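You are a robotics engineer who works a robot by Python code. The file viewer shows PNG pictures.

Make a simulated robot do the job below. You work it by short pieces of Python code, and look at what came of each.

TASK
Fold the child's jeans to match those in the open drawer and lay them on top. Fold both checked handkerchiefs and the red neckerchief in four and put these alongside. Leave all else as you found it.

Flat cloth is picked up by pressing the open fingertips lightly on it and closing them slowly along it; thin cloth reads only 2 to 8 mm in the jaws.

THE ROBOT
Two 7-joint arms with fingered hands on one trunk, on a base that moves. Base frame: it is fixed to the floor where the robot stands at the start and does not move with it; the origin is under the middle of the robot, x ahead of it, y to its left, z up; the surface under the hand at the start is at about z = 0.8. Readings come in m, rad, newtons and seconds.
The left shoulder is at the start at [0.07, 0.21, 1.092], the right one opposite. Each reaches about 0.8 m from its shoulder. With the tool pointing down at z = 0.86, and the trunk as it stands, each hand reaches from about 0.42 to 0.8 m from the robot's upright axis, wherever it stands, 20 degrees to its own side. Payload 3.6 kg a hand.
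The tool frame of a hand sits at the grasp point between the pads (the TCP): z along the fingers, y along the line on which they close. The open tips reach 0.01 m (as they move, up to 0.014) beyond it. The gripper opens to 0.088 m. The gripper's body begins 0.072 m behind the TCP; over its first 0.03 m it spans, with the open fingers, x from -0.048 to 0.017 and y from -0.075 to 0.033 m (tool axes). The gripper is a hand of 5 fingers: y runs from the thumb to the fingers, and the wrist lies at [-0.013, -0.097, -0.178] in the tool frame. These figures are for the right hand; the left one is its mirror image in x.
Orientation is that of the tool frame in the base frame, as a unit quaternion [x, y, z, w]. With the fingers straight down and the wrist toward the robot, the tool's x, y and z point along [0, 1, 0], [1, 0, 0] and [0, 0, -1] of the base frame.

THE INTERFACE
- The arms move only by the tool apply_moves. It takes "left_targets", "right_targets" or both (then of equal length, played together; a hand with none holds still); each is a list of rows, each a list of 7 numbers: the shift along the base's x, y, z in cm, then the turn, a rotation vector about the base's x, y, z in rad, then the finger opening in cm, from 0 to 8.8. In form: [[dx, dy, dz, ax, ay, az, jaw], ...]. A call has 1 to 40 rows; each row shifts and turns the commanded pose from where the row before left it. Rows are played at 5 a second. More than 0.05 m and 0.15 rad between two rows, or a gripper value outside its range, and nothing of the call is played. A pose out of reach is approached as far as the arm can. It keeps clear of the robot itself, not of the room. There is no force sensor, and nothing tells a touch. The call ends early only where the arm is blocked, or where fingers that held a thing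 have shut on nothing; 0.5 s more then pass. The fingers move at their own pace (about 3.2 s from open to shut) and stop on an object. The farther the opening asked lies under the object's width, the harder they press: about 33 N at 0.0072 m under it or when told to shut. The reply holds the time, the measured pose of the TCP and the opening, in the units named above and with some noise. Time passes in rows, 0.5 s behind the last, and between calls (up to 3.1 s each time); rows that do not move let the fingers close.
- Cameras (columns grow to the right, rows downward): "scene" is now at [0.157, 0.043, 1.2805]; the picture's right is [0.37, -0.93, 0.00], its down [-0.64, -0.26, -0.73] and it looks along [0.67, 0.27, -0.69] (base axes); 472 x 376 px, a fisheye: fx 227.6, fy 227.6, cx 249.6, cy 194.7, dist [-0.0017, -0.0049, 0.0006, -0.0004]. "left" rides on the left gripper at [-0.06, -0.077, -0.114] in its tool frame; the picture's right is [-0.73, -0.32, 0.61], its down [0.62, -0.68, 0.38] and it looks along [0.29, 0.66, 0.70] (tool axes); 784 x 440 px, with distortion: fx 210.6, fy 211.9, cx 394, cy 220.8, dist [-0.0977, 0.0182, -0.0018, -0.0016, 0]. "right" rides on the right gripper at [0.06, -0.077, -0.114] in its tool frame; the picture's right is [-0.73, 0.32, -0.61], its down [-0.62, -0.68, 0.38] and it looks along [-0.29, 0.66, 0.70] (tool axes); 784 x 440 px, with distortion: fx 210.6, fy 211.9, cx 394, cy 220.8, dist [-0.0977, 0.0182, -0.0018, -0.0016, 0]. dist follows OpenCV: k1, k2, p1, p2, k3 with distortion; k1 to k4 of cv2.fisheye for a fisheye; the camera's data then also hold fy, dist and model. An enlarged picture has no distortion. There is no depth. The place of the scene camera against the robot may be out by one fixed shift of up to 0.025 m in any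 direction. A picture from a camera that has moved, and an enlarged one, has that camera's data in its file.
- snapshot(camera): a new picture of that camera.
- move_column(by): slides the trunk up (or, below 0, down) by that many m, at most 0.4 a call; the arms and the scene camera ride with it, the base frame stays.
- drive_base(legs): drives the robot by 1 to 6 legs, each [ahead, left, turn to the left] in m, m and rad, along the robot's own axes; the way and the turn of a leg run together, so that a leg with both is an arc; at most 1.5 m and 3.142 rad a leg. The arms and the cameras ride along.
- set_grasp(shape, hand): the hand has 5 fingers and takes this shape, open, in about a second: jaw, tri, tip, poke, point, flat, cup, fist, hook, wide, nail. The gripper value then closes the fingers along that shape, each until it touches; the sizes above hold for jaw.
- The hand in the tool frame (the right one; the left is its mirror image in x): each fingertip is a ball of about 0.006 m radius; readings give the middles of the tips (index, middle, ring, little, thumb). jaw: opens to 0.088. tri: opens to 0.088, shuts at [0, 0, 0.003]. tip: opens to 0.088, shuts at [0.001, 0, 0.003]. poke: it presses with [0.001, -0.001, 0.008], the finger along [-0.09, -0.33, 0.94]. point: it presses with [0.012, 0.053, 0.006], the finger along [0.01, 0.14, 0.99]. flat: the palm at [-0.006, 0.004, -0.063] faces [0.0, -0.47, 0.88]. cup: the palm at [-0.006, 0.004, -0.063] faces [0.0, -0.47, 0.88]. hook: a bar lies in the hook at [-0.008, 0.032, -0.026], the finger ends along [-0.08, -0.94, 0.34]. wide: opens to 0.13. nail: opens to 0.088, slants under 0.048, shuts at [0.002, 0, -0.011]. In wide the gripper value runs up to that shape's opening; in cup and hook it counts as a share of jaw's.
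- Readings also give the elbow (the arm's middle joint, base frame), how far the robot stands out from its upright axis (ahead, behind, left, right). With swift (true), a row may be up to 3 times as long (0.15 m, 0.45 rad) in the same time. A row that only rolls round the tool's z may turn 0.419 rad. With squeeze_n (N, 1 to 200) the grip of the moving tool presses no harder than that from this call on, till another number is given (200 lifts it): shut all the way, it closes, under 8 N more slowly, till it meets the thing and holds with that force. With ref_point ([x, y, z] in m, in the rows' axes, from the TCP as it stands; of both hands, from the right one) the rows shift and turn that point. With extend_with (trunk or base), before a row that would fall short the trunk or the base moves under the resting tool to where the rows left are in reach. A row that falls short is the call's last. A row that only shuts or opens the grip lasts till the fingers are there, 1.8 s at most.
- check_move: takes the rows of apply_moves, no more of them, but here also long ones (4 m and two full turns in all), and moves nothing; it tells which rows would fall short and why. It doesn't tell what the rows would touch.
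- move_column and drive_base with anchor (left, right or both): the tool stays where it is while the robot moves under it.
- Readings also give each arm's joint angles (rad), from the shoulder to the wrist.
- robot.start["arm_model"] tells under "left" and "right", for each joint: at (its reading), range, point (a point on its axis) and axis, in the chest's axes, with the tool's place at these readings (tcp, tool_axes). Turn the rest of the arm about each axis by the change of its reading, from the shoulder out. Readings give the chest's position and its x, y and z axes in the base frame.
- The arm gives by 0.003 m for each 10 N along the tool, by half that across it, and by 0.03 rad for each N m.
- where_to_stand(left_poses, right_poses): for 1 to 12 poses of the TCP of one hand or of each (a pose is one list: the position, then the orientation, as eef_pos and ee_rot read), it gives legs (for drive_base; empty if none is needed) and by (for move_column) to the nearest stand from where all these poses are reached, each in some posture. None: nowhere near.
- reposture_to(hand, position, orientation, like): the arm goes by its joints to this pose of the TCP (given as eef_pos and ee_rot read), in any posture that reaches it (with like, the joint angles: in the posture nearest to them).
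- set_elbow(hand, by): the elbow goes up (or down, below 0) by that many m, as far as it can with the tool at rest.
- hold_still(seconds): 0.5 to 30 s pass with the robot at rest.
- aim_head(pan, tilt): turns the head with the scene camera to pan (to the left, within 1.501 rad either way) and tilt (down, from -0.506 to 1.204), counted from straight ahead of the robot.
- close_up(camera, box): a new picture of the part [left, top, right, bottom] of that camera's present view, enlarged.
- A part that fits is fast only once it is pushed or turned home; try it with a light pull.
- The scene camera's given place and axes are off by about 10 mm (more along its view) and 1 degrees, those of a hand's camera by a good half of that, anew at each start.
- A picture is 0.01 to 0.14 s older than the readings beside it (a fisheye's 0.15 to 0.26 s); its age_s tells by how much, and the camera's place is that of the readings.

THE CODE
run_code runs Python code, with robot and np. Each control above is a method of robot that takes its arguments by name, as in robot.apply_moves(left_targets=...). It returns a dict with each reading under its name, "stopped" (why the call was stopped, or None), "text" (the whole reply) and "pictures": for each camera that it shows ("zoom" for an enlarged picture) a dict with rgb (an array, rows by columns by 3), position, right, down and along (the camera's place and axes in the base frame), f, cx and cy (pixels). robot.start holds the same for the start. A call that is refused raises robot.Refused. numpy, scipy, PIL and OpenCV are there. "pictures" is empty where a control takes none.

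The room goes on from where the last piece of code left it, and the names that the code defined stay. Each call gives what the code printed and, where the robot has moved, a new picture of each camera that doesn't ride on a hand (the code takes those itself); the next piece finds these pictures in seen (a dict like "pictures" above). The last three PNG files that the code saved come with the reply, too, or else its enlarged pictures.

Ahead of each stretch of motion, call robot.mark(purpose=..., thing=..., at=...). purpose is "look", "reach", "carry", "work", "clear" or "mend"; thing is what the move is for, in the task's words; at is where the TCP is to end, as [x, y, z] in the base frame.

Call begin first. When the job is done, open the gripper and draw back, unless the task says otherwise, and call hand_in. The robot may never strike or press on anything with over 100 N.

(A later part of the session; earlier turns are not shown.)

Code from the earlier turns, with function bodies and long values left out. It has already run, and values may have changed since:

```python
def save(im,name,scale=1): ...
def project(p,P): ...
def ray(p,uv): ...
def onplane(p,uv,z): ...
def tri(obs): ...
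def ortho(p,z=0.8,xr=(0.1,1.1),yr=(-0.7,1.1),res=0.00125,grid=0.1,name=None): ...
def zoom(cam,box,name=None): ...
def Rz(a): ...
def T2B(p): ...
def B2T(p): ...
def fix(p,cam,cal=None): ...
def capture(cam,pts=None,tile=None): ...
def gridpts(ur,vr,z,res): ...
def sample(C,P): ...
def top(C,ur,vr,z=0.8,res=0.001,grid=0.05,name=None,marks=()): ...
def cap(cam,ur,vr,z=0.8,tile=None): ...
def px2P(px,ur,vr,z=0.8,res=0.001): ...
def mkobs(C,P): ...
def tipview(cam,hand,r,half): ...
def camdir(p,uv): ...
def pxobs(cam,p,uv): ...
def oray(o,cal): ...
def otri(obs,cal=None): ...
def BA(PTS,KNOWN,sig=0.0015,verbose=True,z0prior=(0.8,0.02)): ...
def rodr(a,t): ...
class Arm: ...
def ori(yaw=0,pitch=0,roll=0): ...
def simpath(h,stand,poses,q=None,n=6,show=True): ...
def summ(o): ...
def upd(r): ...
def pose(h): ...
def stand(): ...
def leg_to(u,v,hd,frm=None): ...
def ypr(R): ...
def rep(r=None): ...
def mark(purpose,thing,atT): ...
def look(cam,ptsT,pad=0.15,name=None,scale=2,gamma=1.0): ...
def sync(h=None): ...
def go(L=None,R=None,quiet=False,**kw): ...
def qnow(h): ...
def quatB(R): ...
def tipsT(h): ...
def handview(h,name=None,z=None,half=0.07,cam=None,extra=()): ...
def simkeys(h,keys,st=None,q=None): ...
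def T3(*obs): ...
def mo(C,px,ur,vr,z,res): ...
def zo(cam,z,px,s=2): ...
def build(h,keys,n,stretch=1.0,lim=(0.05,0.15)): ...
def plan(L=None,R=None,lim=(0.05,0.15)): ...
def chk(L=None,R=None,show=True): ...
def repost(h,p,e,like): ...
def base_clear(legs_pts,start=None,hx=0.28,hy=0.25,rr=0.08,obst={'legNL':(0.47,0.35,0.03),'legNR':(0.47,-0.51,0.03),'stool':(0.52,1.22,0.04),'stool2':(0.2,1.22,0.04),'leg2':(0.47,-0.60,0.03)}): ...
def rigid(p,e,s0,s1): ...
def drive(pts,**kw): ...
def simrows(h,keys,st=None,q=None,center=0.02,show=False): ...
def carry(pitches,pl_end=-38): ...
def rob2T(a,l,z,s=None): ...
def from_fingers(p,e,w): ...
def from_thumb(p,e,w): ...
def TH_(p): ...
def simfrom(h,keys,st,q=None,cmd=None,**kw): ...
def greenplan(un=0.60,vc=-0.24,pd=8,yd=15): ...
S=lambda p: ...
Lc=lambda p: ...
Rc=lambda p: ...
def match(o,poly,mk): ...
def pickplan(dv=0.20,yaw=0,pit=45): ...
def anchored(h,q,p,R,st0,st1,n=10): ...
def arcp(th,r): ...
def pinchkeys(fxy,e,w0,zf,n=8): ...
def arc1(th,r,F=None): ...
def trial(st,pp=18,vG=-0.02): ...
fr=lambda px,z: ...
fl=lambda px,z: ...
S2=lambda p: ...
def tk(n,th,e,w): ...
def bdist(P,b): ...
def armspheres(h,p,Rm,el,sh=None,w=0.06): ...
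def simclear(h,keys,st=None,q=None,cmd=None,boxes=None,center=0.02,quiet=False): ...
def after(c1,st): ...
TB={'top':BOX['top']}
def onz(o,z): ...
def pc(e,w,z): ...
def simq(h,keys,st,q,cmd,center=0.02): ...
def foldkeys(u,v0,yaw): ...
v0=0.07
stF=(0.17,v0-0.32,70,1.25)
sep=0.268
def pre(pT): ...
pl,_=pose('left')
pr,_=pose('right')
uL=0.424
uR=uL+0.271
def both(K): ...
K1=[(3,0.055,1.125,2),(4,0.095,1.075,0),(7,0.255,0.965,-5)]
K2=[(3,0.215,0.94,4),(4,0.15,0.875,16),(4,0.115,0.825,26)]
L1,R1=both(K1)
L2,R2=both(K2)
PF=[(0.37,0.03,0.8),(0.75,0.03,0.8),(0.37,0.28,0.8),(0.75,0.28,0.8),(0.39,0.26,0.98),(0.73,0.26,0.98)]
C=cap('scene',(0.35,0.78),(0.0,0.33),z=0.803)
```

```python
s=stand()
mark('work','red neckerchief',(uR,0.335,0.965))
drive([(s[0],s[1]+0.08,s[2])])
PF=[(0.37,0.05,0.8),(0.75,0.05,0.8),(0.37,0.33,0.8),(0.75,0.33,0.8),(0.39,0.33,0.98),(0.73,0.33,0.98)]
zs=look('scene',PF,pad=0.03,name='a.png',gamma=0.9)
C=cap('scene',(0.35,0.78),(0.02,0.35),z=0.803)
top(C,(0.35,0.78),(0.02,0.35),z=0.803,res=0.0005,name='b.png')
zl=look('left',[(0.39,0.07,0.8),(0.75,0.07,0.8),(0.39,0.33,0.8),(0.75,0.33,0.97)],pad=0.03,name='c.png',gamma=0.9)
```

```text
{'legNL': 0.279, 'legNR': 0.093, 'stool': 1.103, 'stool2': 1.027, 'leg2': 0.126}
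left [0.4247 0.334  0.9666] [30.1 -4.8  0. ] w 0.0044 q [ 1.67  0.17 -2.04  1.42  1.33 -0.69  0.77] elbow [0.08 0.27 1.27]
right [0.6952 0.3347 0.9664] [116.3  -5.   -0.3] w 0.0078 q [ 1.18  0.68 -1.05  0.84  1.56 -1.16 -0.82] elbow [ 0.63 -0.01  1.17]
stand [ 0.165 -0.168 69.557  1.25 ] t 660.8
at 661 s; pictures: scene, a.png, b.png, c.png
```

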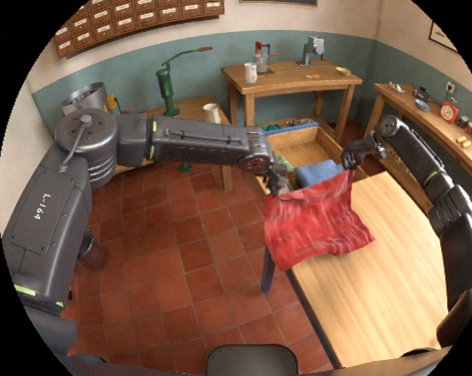

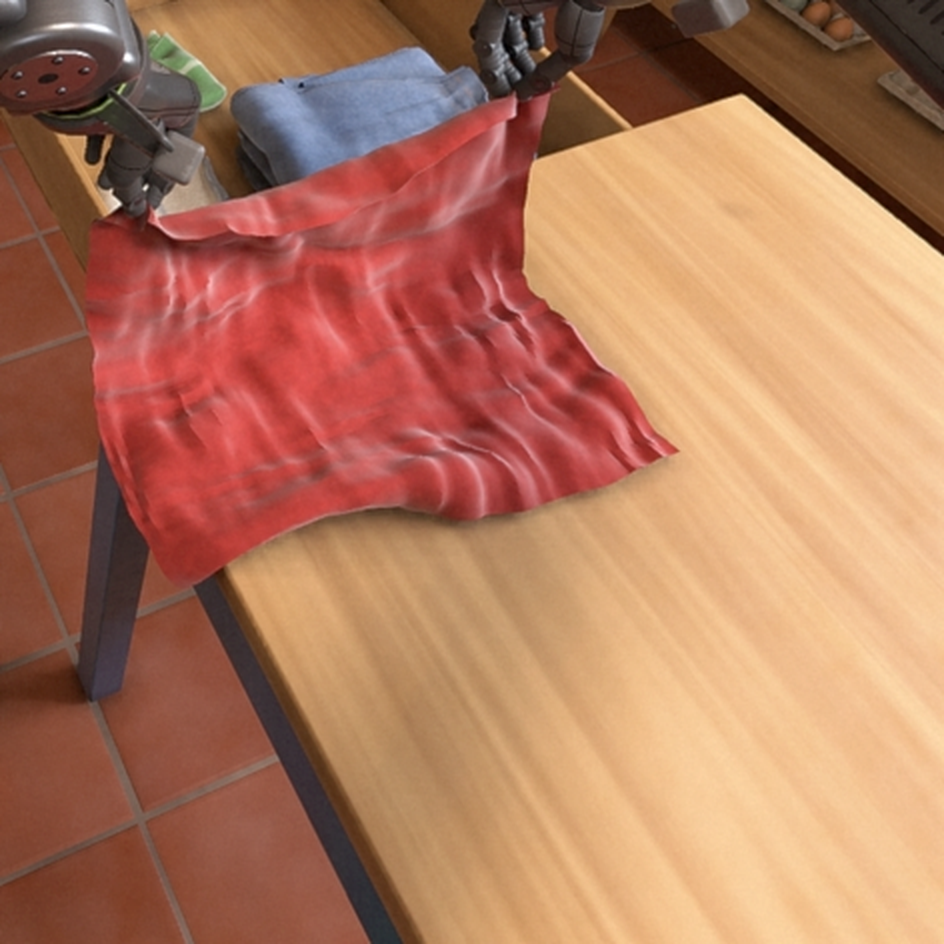

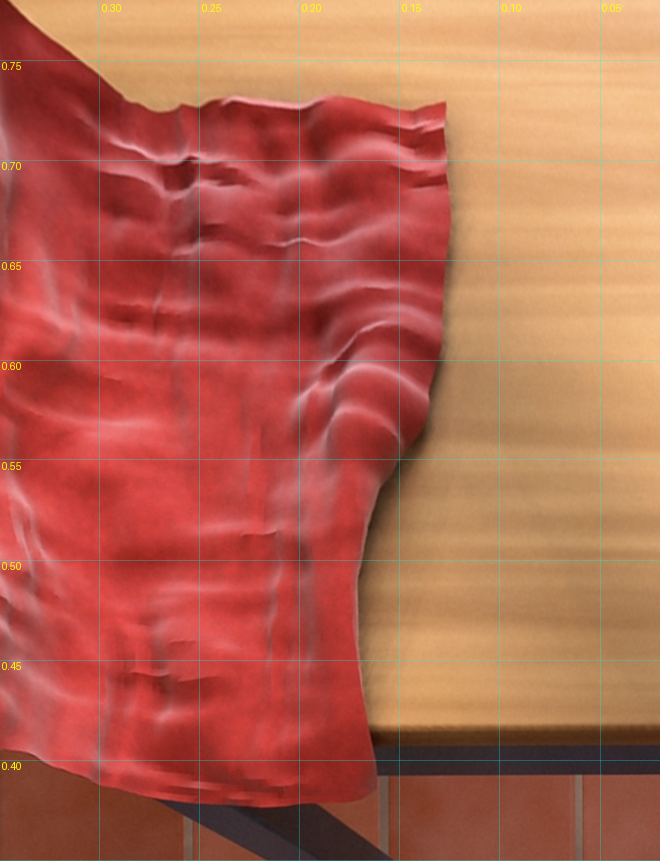

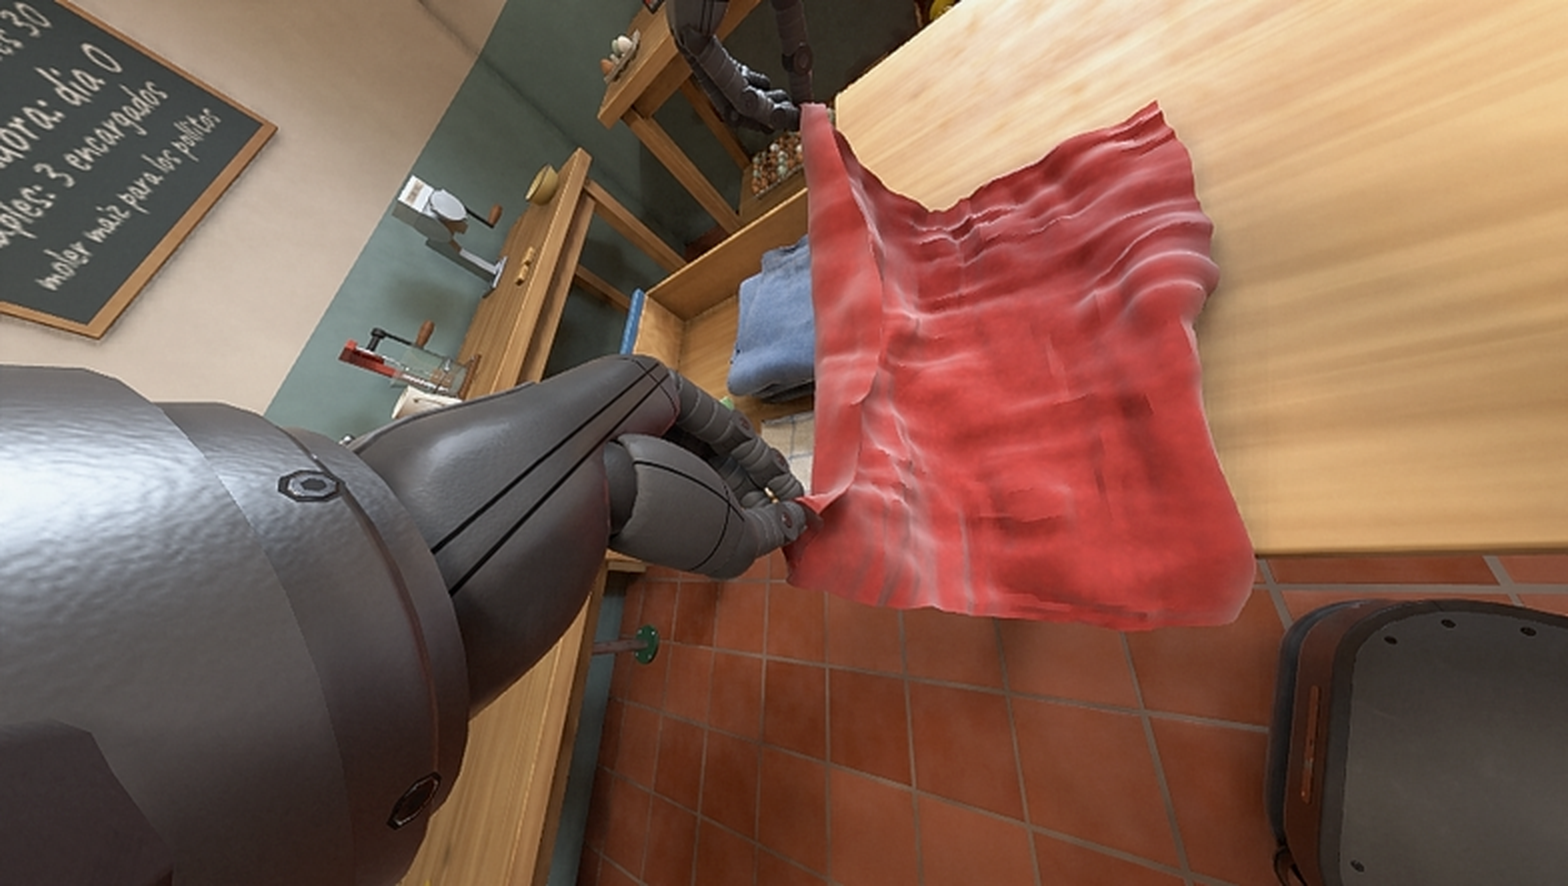

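```python
uL=0.432; uR=uL+0.271
Ka=[(5,0.24,1.07,-2),(6,0.085,1.15,2)]
Kb=[(2,0.095,1.118,2),(5,0.17,1.092,0)]
Kc=[(7,0.335,0.965,-5)]
La,Ra=both(Ka); Lb,Rb=both(Kb); Lc_,Rc_=both(Kc)
simclear('left',La+Lb+Lc_,boxes=TB); simclear('right',Ra+Rb+Rc_,boxes=TB)
ok=chk(La+Lb+Lc_,Ra+Rb+Rc_)
if ok:
    mark('mend','red neckerchief',Ra[-1][1])
    go(La,Ra)
    PF=[(0.38,0.05,0.8),(0.75,0.05,0.8),(0.38,0.13,0.92),(0.75,0.13,0.92)]
    zs=look('scene',PF,pad=0.05,name='a.png',gamma=0.9)
    zl=look('left',PF,pad=0.05,name='b.png',gamma=0.9)
    zr=look('right',PF,pad=0.05,name='c.png',gamma=0.9)
```

```text
left [ 0.17 -0.17 69.56  1.25] err 0.000 margin 0.32 j6 q6 -1.10..-0.69 q [ 1.65  0.13 -2.02  1.34  1.38 -0.69  0.7 ] el [0.09 0.26 1.26] {}
right [ 0.17 -0.17 69.56  1.25] err 0.000 margin 0.17 j6 q6 -1.24..-1.13 q [ 1.26  0.63 -1.19  0.67  1.7  -1.13 -0.92] el [0.62 0.   1.18] {}
check (25 rows): every row is in reach
left dev mm [-0.9  1.   1.3] deg [-0.   0.   0.1]
right dev mm [-1.4  2.5  0.9] deg [-0.  -0.2 -0.1]
left [0.4311 0.086  1.1513] [30.1  2.  -0. ] w 0.0044 q [ 2.13  0.03 -1.69  2.08  1.3  -1.1   1.55] elbow [0.11 0.21 1.41]
right [0.7016 0.0875 1.1509] [115.9   1.9  -0.2] w 0.0078 q [ 1.03  1.66 -0.82  1.83  2.06 -1.2  -0.65] elbow [ 0.68 -0.28  1.27]
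stand [ 0.165 -0.168 69.557  1.25 ] t 664.2
at 668 s; pictures: scene, a.png, b.png, c.png
```

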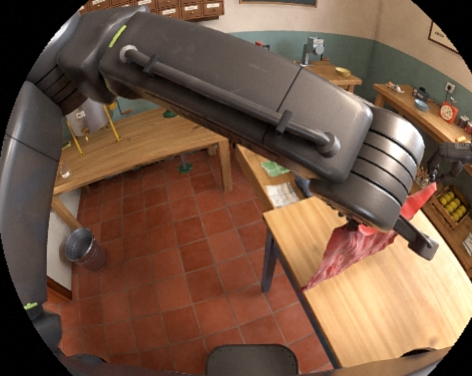

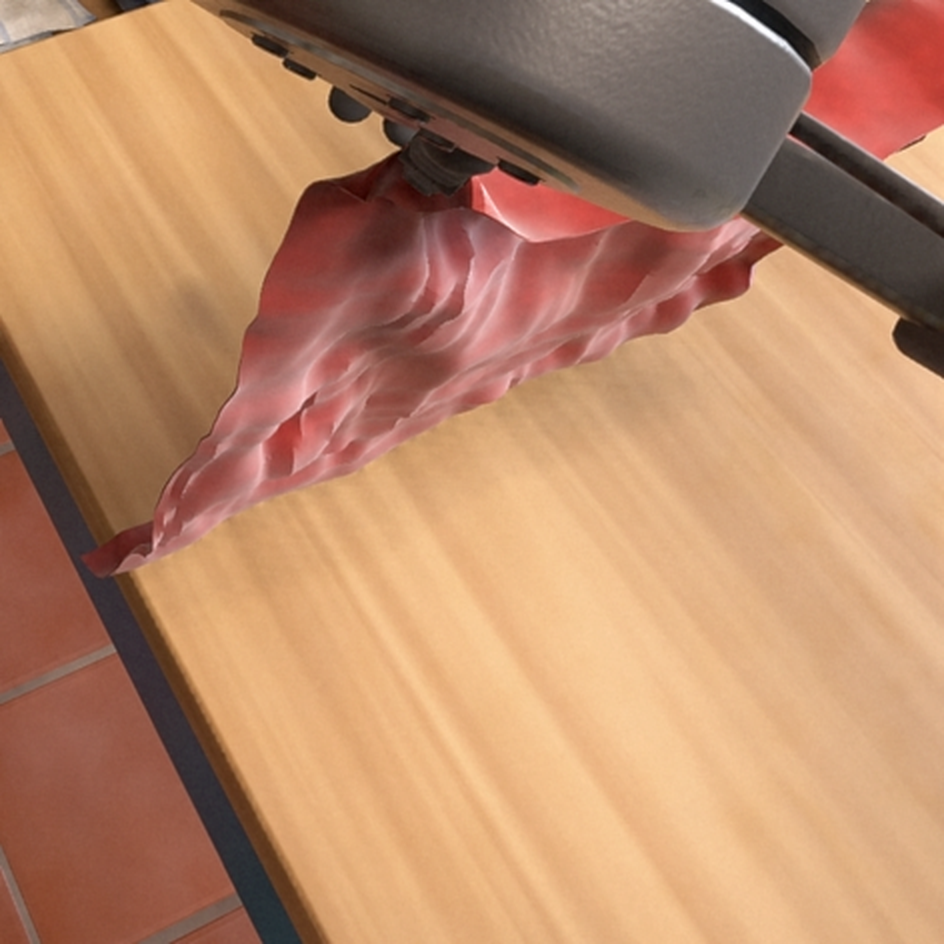

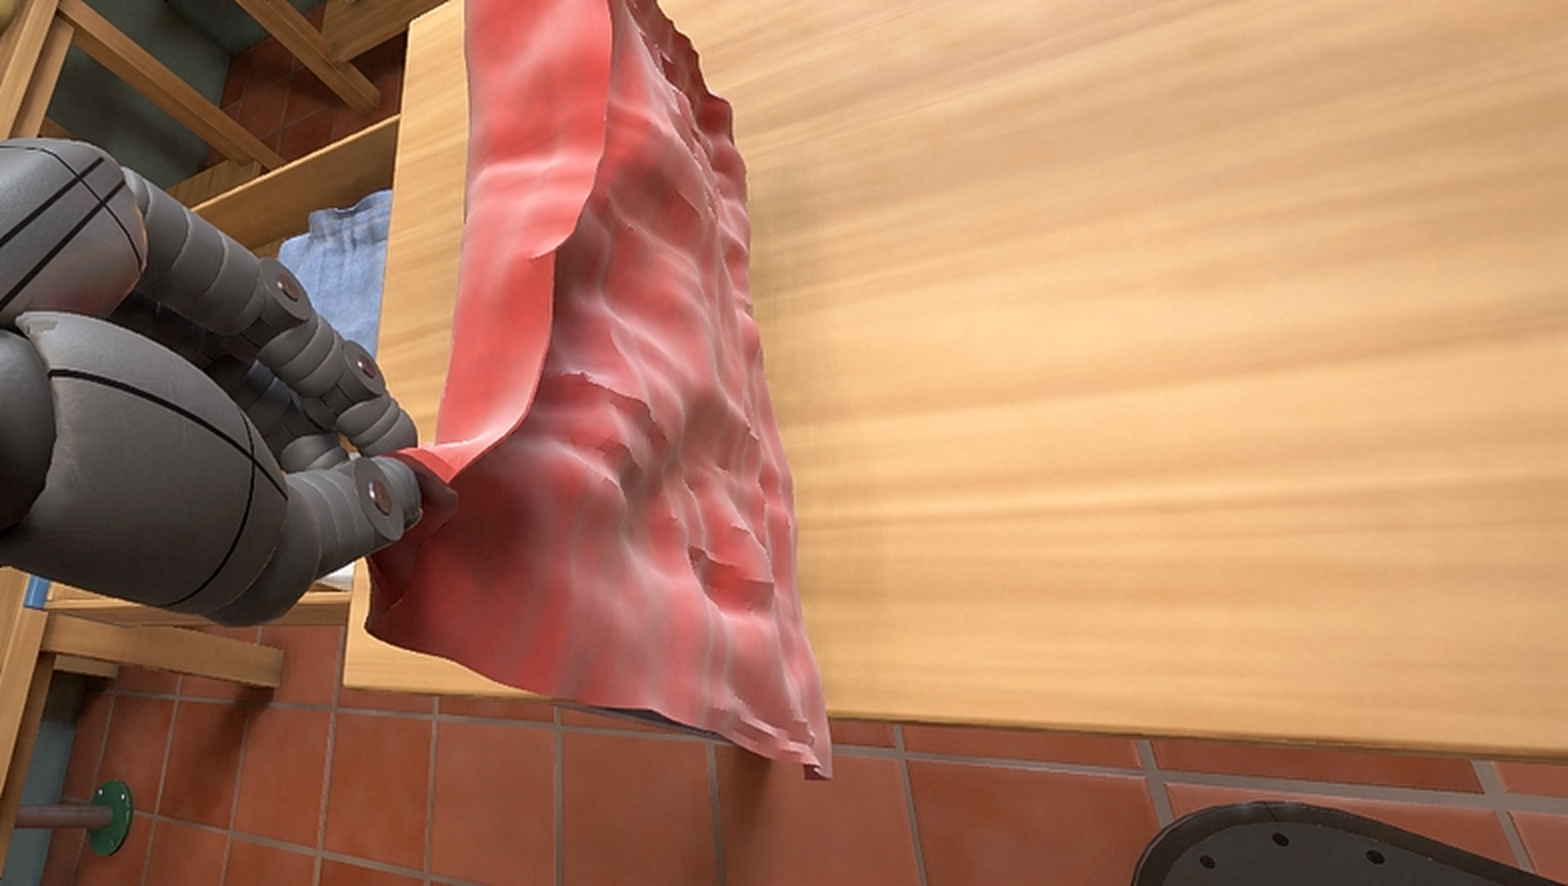

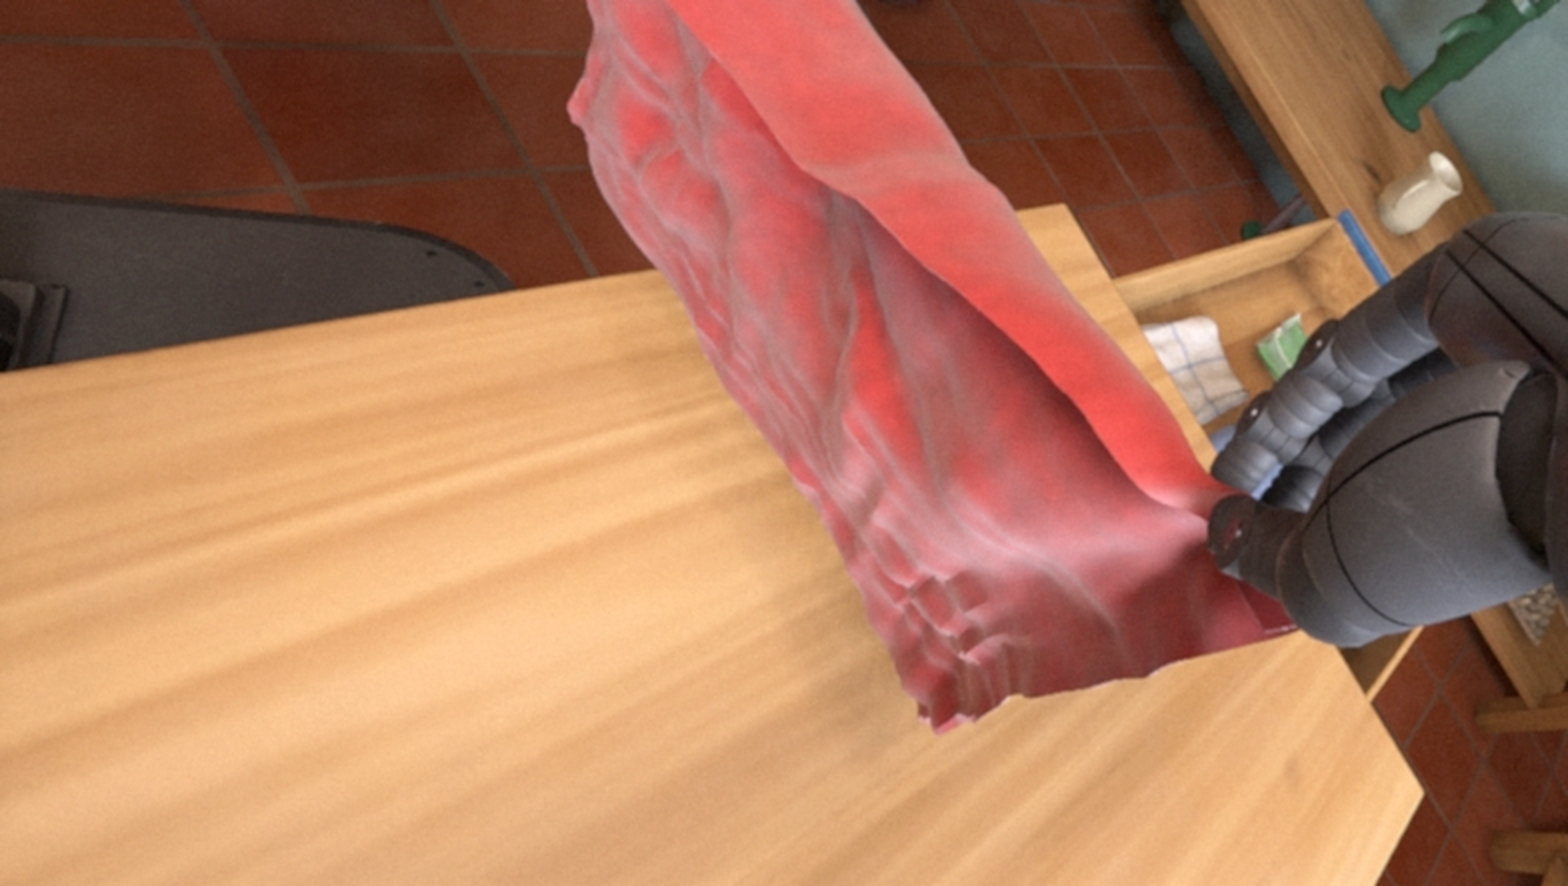

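```python
print('B',T3(S((82,557)),Lc((804,778))),'bend',T3(S((108,577)),Lc((832,778))))
polyS=[(82,557),(100,577),(150,565),(230,517),(300,488),(355,470),(420,430),(500,397),(560,366),(600,358),(680,328),(700,303),(750,290),(752,262),(780,245)]
for px in [(940,733),(918,710),(902,685),(870,620),(815,500),(790,470),(730,395),(665,275),(600,190),(570,110)]:
    print(px,match(Rc(px),polyS,S))
for px in [(730,100),(700,70),(746,170),(750,300),(795,500),(822,680)]:
    print(px,match(Lc(px),polyS,S))
```

```text
B (array([0.395, 0.1  , 0.812]), array([1.9, 1.9])) bend (array([0.396, 0.084, 0.831]), array([1.9, 1.9]))
(940, 733) (array([0.733, 0.082, 0.873]), array([0.1, 0.1]))
(918, 710) (array([0.72 , 0.085, 0.844]), array([0., 0.]))
(902, 685) (array([0.709, 0.11 , 0.726]), array([0., 0.]))
(870, 620) (array([0.669, 0.074, 0.904]), array([0., 0.]))
(815, 500) (array([0.627, 0.059, 0.986]), array([0., 0.]))
(790, 470) (array([0.61 , 0.06 , 0.974]), array([0., 0.]))
(730, 395) (array([0.581, 0.053, 0.985]), array([0., 0.]))
(665, 275) (array([0.543, 0.05 , 1.005]), array([0., 0.]))
(600, 190) (array([0.402, 0.077, 0.852]), array([0., 0.]))
(570, 110) (array([0.463, 0.054, 0.986]), array([0., 0.]))
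(730, 100) (array([0.744, 0.085, 0.861]), array([0.3, 0.3]))
(700, 70) (array([0.69 , 0.076, 0.947]), array([2.1, 2.1]))
(746, 170) (array([0.637, 0.065, 0.933]), array([0.1, 0.1]))
(750, 300) (array([0.472, 0.028, 1.113]), array([0., 0.]))
(795, 500) (array([0.487, 0.065, 0.927]), array([0., 0.]))
(822, 680) (array([0.458, 0.132, 0.608]), array([0., 0.]))
at 668 s; pictures: none, as the robot has not moved
```

```python
Kb=[(2,0.095,1.133,2),(4,0.155,1.115,1),(4,0.21,1.092,0)]
Lb,Rb=both(Kb)
mark('work','red neckerchief',Rb[-1][1])
go(Lb,Rb)
PF=[(0.38,0.08,0.8),(0.75,0.08,0.8),(0.38,0.22,0.92),(0.75,0.22,0.92)]
zs=look('scene',PF,pad=0.05,name='a.png',gamma=0.9)
zl=look('left',PF,pad=0.05,name='b.png',gamma=0.9)
```

```text
left dev mm [-0.8  1.2  0.3] deg [ 0.3 -0.2 -0. ]
right dev mm [-1.3  2.4  0.7] deg [ 0.  -0.1  0.1]
left [0.4312 0.2112 1.0923] [30.   0.3  0.1] w 0.0044 q [ 1.97  0.18 -1.89  1.89  1.23 -0.9   1.24] elbow [0.07 0.25 1.36]
right [0.7017 0.2124 1.0927] [ 1.161e+02 -0.000e+00 -1.000e-01] w 0.0078 q [ 1.13  1.2  -0.91  1.52  1.74 -1.25 -0.57] elbow [ 0.69 -0.15  1.21]
stand [ 0.165 -0.168 69.557  1.25 ] t 670.9
at 671 s; pictures: scene, a.png, b.png
```

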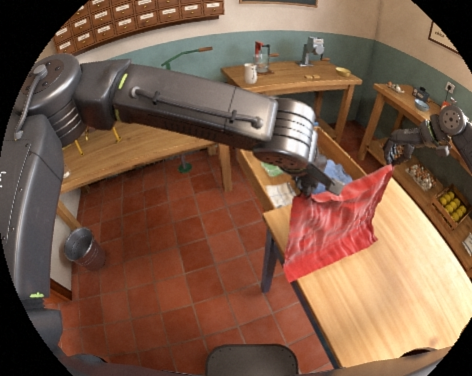

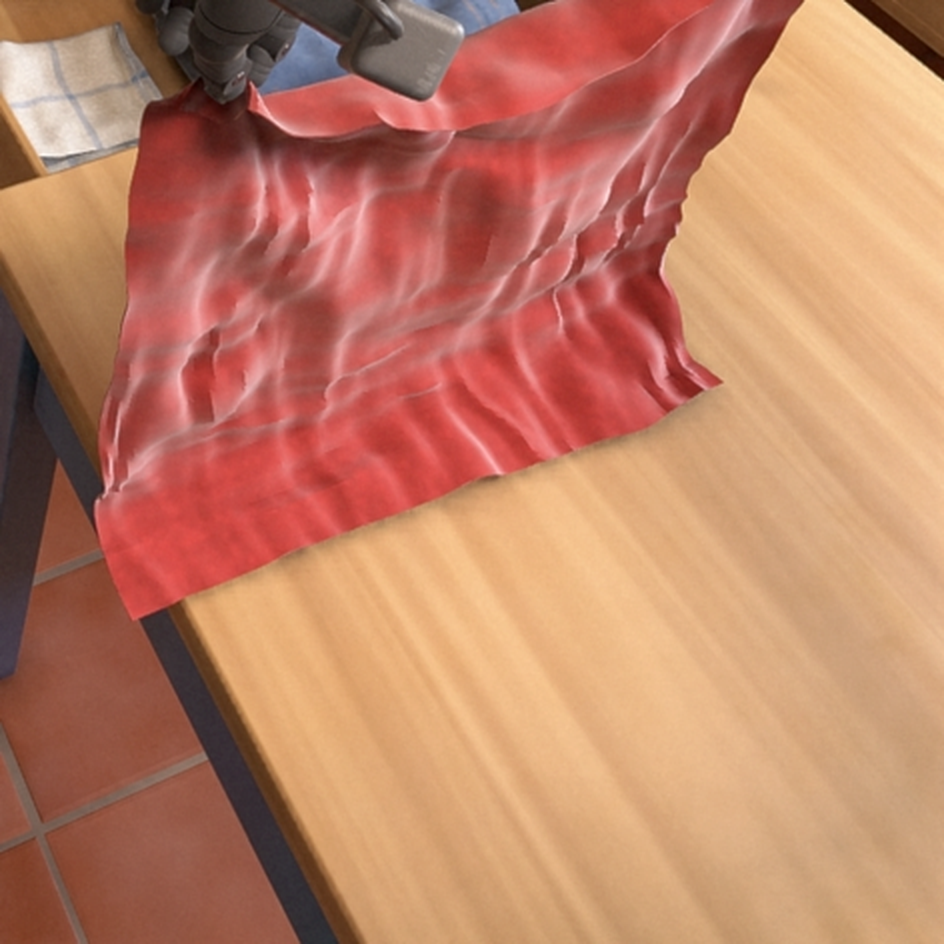

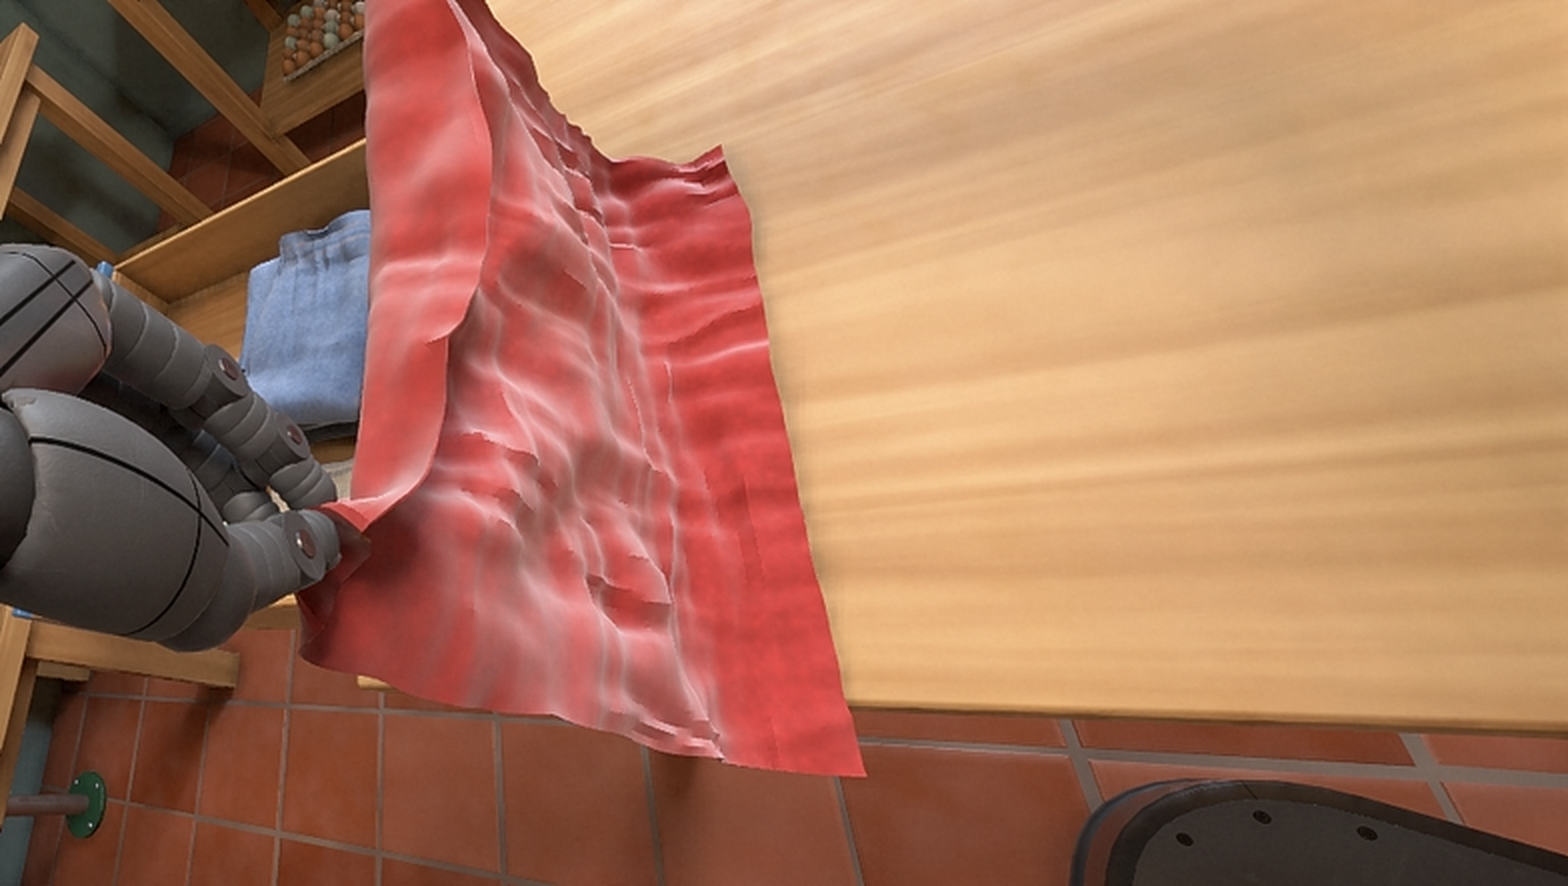

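```python
Bc=T3(S((134,621)),Lc((866,776))); Dc=T3(S((722,382)),Lc((722,146))); print(Bc,Dc)
ve=(Bc[0][1]+Dc[0][1])/2; print(ve)
Kc=[(7,ve+0.175,0.975,-5),(3,ve+0.135,0.95,4),(3,ve+0.085,0.90,14)]
Lc_,Rc_=both(Kc)
simclear('left',Lc_,boxes=TB); simclear('right',Rc_,boxes=TB)
assert 0.08<ve<0.17 and chk(Lc_,Rc_)
go(Lc_,Rc_)
PF=[(0.37,0.08,0.8),(0.76,0.08,0.8),(0.37,0.33,0.8),(0.76,0.33,0.8),(0.42,0.22,0.92),(0.72,0.22,0.92)]
zs=look('scene',PF,pad=0.03,name='a.png',gamma=0.9)
zl=look('left',PF,pad=0.03,name='b.png',gamma=0.9)
zr=look('right',PF,pad=0.03,name='c.png',gamma=0.9)
```

```text
(array([0.396, 0.132, 0.777]), array([1.4, 1.4])) (array([0.757, 0.128, 0.786]), array([2.2, 2.2]))
0.13
left [ 0.17 -0.17 69.56  1.25] err 0.000 margin 0.51 j6 q6 -0.90..-0.72 q [ 1.33  0.22 -1.98  1.8   0.22 -0.9   1.54] el [0.06 0.26 1.17] {}
right [ 0.17 -0.17 69.56  1.25] err 0.000 margin 0.16 j6 q6 -1.25..-0.77 q [ 0.65  1.09 -0.88  1.27  2.09 -0.77 -1.19] el [ 0.67 -0.16  1.13] {}
check (13 rows): every row is in reach
left dev mm [-0.5  0.8  0.2] deg [-0.  -0.   0.2]
right dev mm [-0.5  2.5  0.4] deg [-0.2 -0.2 -0.2]
left [0.4315 0.2158 0.9002] [30.2 14.  -0.1] w 0.0044 q [ 1.33  0.22 -1.98  1.83  0.21 -0.92  1.55] elbow [0.06 0.26 1.17]
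right [0.7025 0.2175 0.9004] [ 1.159e+02  1.380e+01 -1.000e-01] w 0.0078 q [ 0.58  1.09 -0.78  1.32  2.02 -0.77 -1.14] elbow [ 0.67 -0.17  1.13]
stand [ 0.165 -0.168 69.557  1.25 ] t 674.3
at 675 s; pictures: scene, a.png, b.png, c.png
```

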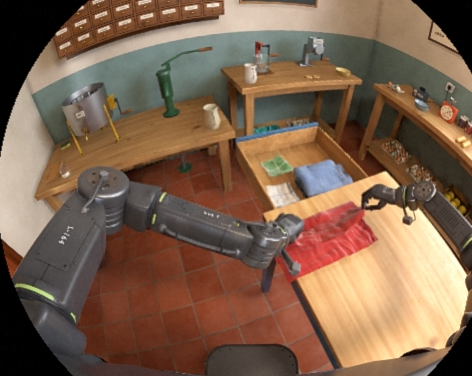

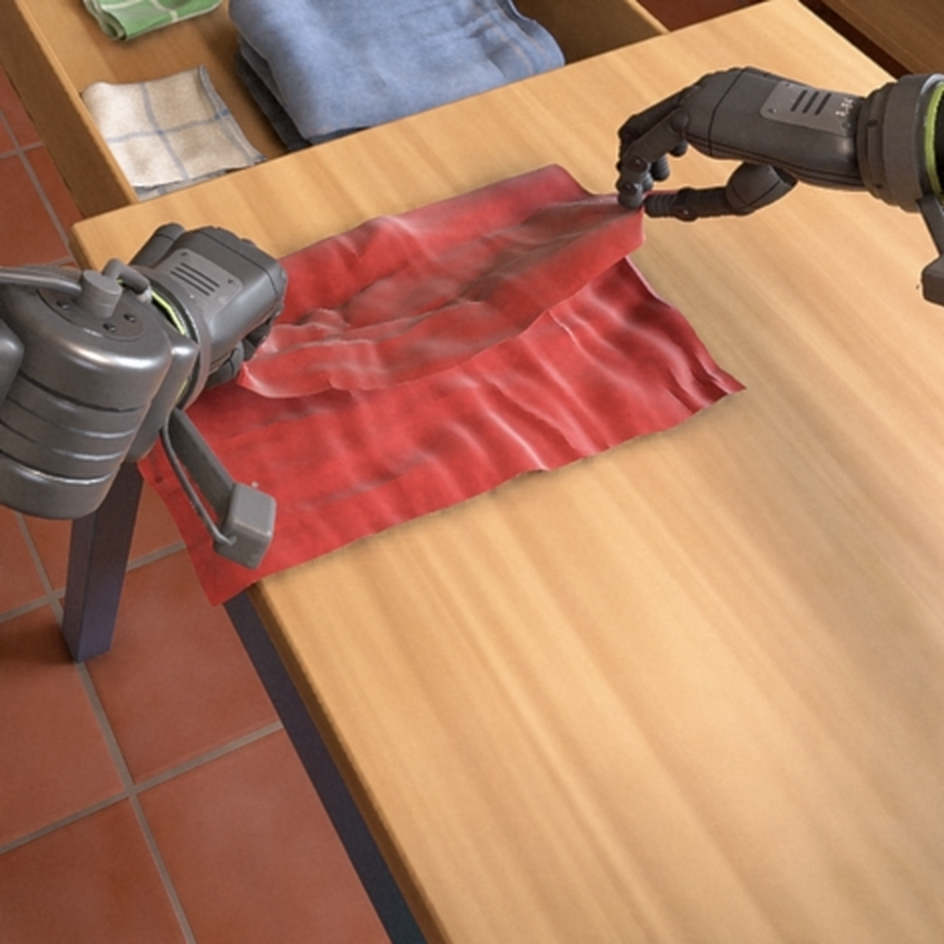

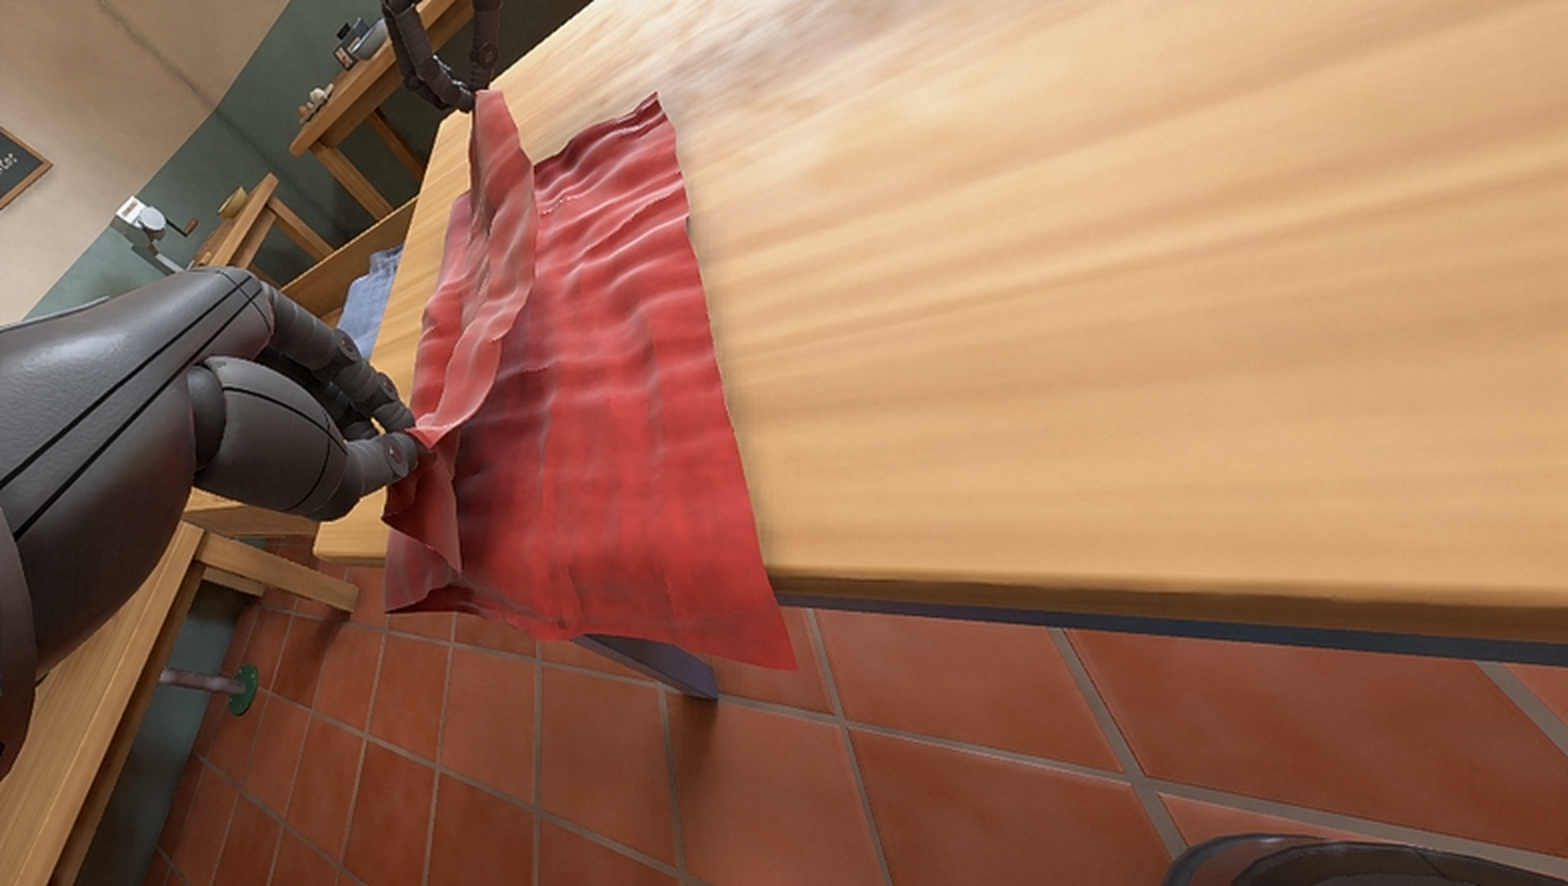

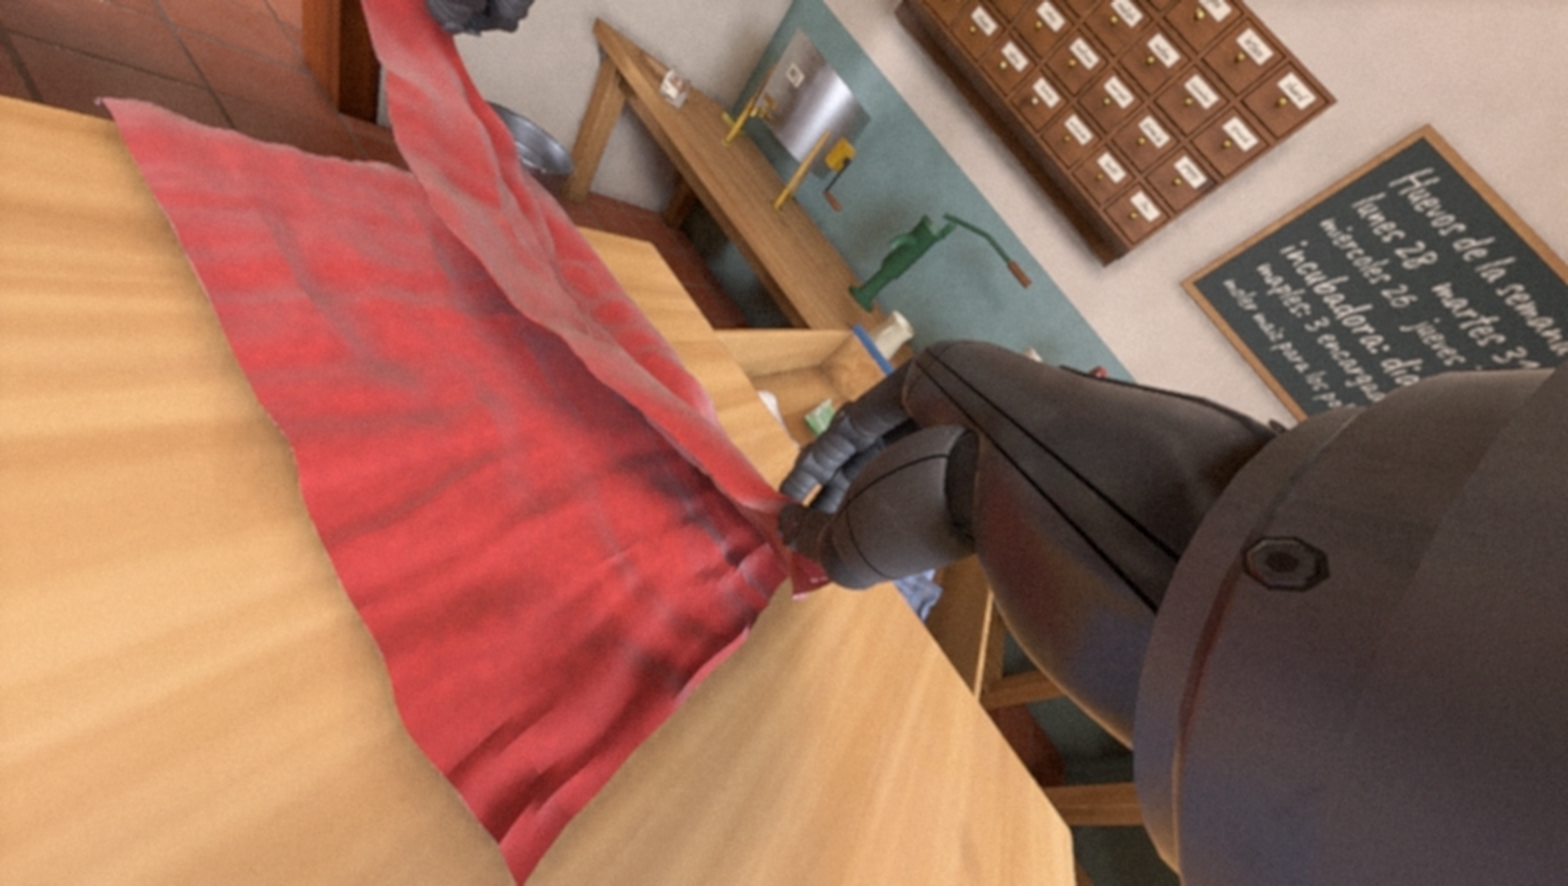

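```python
print('B',T3(S((215,606)),Lc((796,669)),Rc((96,100))),'D',T3(S((747,390)),Lc((657,92))))
for px in [(262,577),(350,543),(450,505),(600,453),(700,410)]: print(onz(S(px),0.803),end=' ')
print()
for px in [(765,565),(735,430),(712,320),(680,180)]: print(onz(Lc(px),0.803),end=' ')
print()
for px in [(150,195),(240,370),(340,580),(440,770)]: print(onz(Rc(px),0.803),end=' ')
print()
print('flange R',T3(S((642,243)),Lc((503,92))))
polyR=[(365,0),(385,60),(392,130),(440,220),(515,305),(560,335),(640,410),(740,500),(775,515)]
for px in [(270,398),(330,391),(400,385),(480,350),(560,303),(620,262)]: print(match(S(px),polyR,Rc))
print('far fold',onz(S((555,166)),0.815), 'near fold',onz(Lc((388,610)),0.80), onz(Lc((460,570)),0.85))
```

```text
B (array([0.395, 0.133, 0.786]), array([5.4, 3.2, 3.1])) D (array([0.737, 0.124, 0.81 ]), array([4.1, 4.1]))
[0.418 0.128 0.803] [0.472 0.127 0.803] [0.535 0.125 0.803] [0.633 0.12  0.803] [0.706 0.121 0.803] 
[0.424 0.134 0.803] [0.473 0.133 0.803] [0.529 0.131 0.803] [0.64  0.129 0.803] 
[0.466 0.134 0.803] [0.548 0.132 0.803] [0.632 0.129 0.803] [0.699 0.128 0.803] 
flange R (array([0.676, 0.193, 0.895]), array([2.1, 2.1]))
(array([0.465, 0.209, 0.827]), array([0., 0.]))
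(array([0.481, 0.187, 0.864]), array([1.2, 1.2]))
(array([0.51 , 0.174, 0.881]), array([4., 4.]))
(array([0.546, 0.164, 0.903]), array([0.3, 0.3]))
(array([0.608, 0.175, 0.896]), array([0.1, 0.1]))
(array([0.648, 0.181, 0.904]), array([0.3, 0.3]))
far fold [0.736 0.297 0.815] near fold [0.395 0.301 0.8  ] [0.405 0.219 0.85 ]
at 675 s; pictures: none, as the robot has not moved
```

```python
import inspect
rep()
```

```text
left [0.4315 0.2158 0.9002] [30.2 14.  -0.1] w 0.0044 q [ 1.33  0.22 -1.98  1.83  0.21 -0.92  1.55] elbow [0.06 0.26 1.17]
right [0.7025 0.2175 0.9004] [ 1.159e+02  1.380e+01 -1.000e-01] w 0.0078 q [ 0.58  1.09 -0.78  1.32  2.02 -0.77 -1.14] elbow [ 0.67 -0.17  1.13]
stand [ 0.165 -0.168 69.557  1.25 ] t 674.3
at 675 s; pictures: none, as the robot has not moved
```

```python
zs=look('scene',[(0.36,0.05,0.8),(0.8,0.05,0.8),(0.36,0.4,0.8),(0.8,0.4,0.8),(0.57,0.2,0.95)],pad=0.1,name='a.png',gamma=0.8)
pl=robot.snapshot(camera='left')['pictures']['left']; save(pl['rgb'],'b.png',2)
pr=robot.snapshot(camera='right')['pictures']['right']; save(pr['rgb'],'c.png',2)
print(tipsT('left').round(3)); print(tipsT('right').round(3))
```

```text
[[0.442 0.216 0.9  ]
 [0.433 0.226 0.898]
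 [0.422 0.237 0.901]
 [0.414 0.248 0.911]
 [0.43  0.213 0.898]]
[[0.695 0.223 0.899]
 [0.707 0.229 0.9  ]
 [0.722 0.231 0.901]
 [0.734 0.237 0.913]
 [0.703 0.215 0.9  ]]
at 675 s; pictures: a.png, b.png, c.png
```

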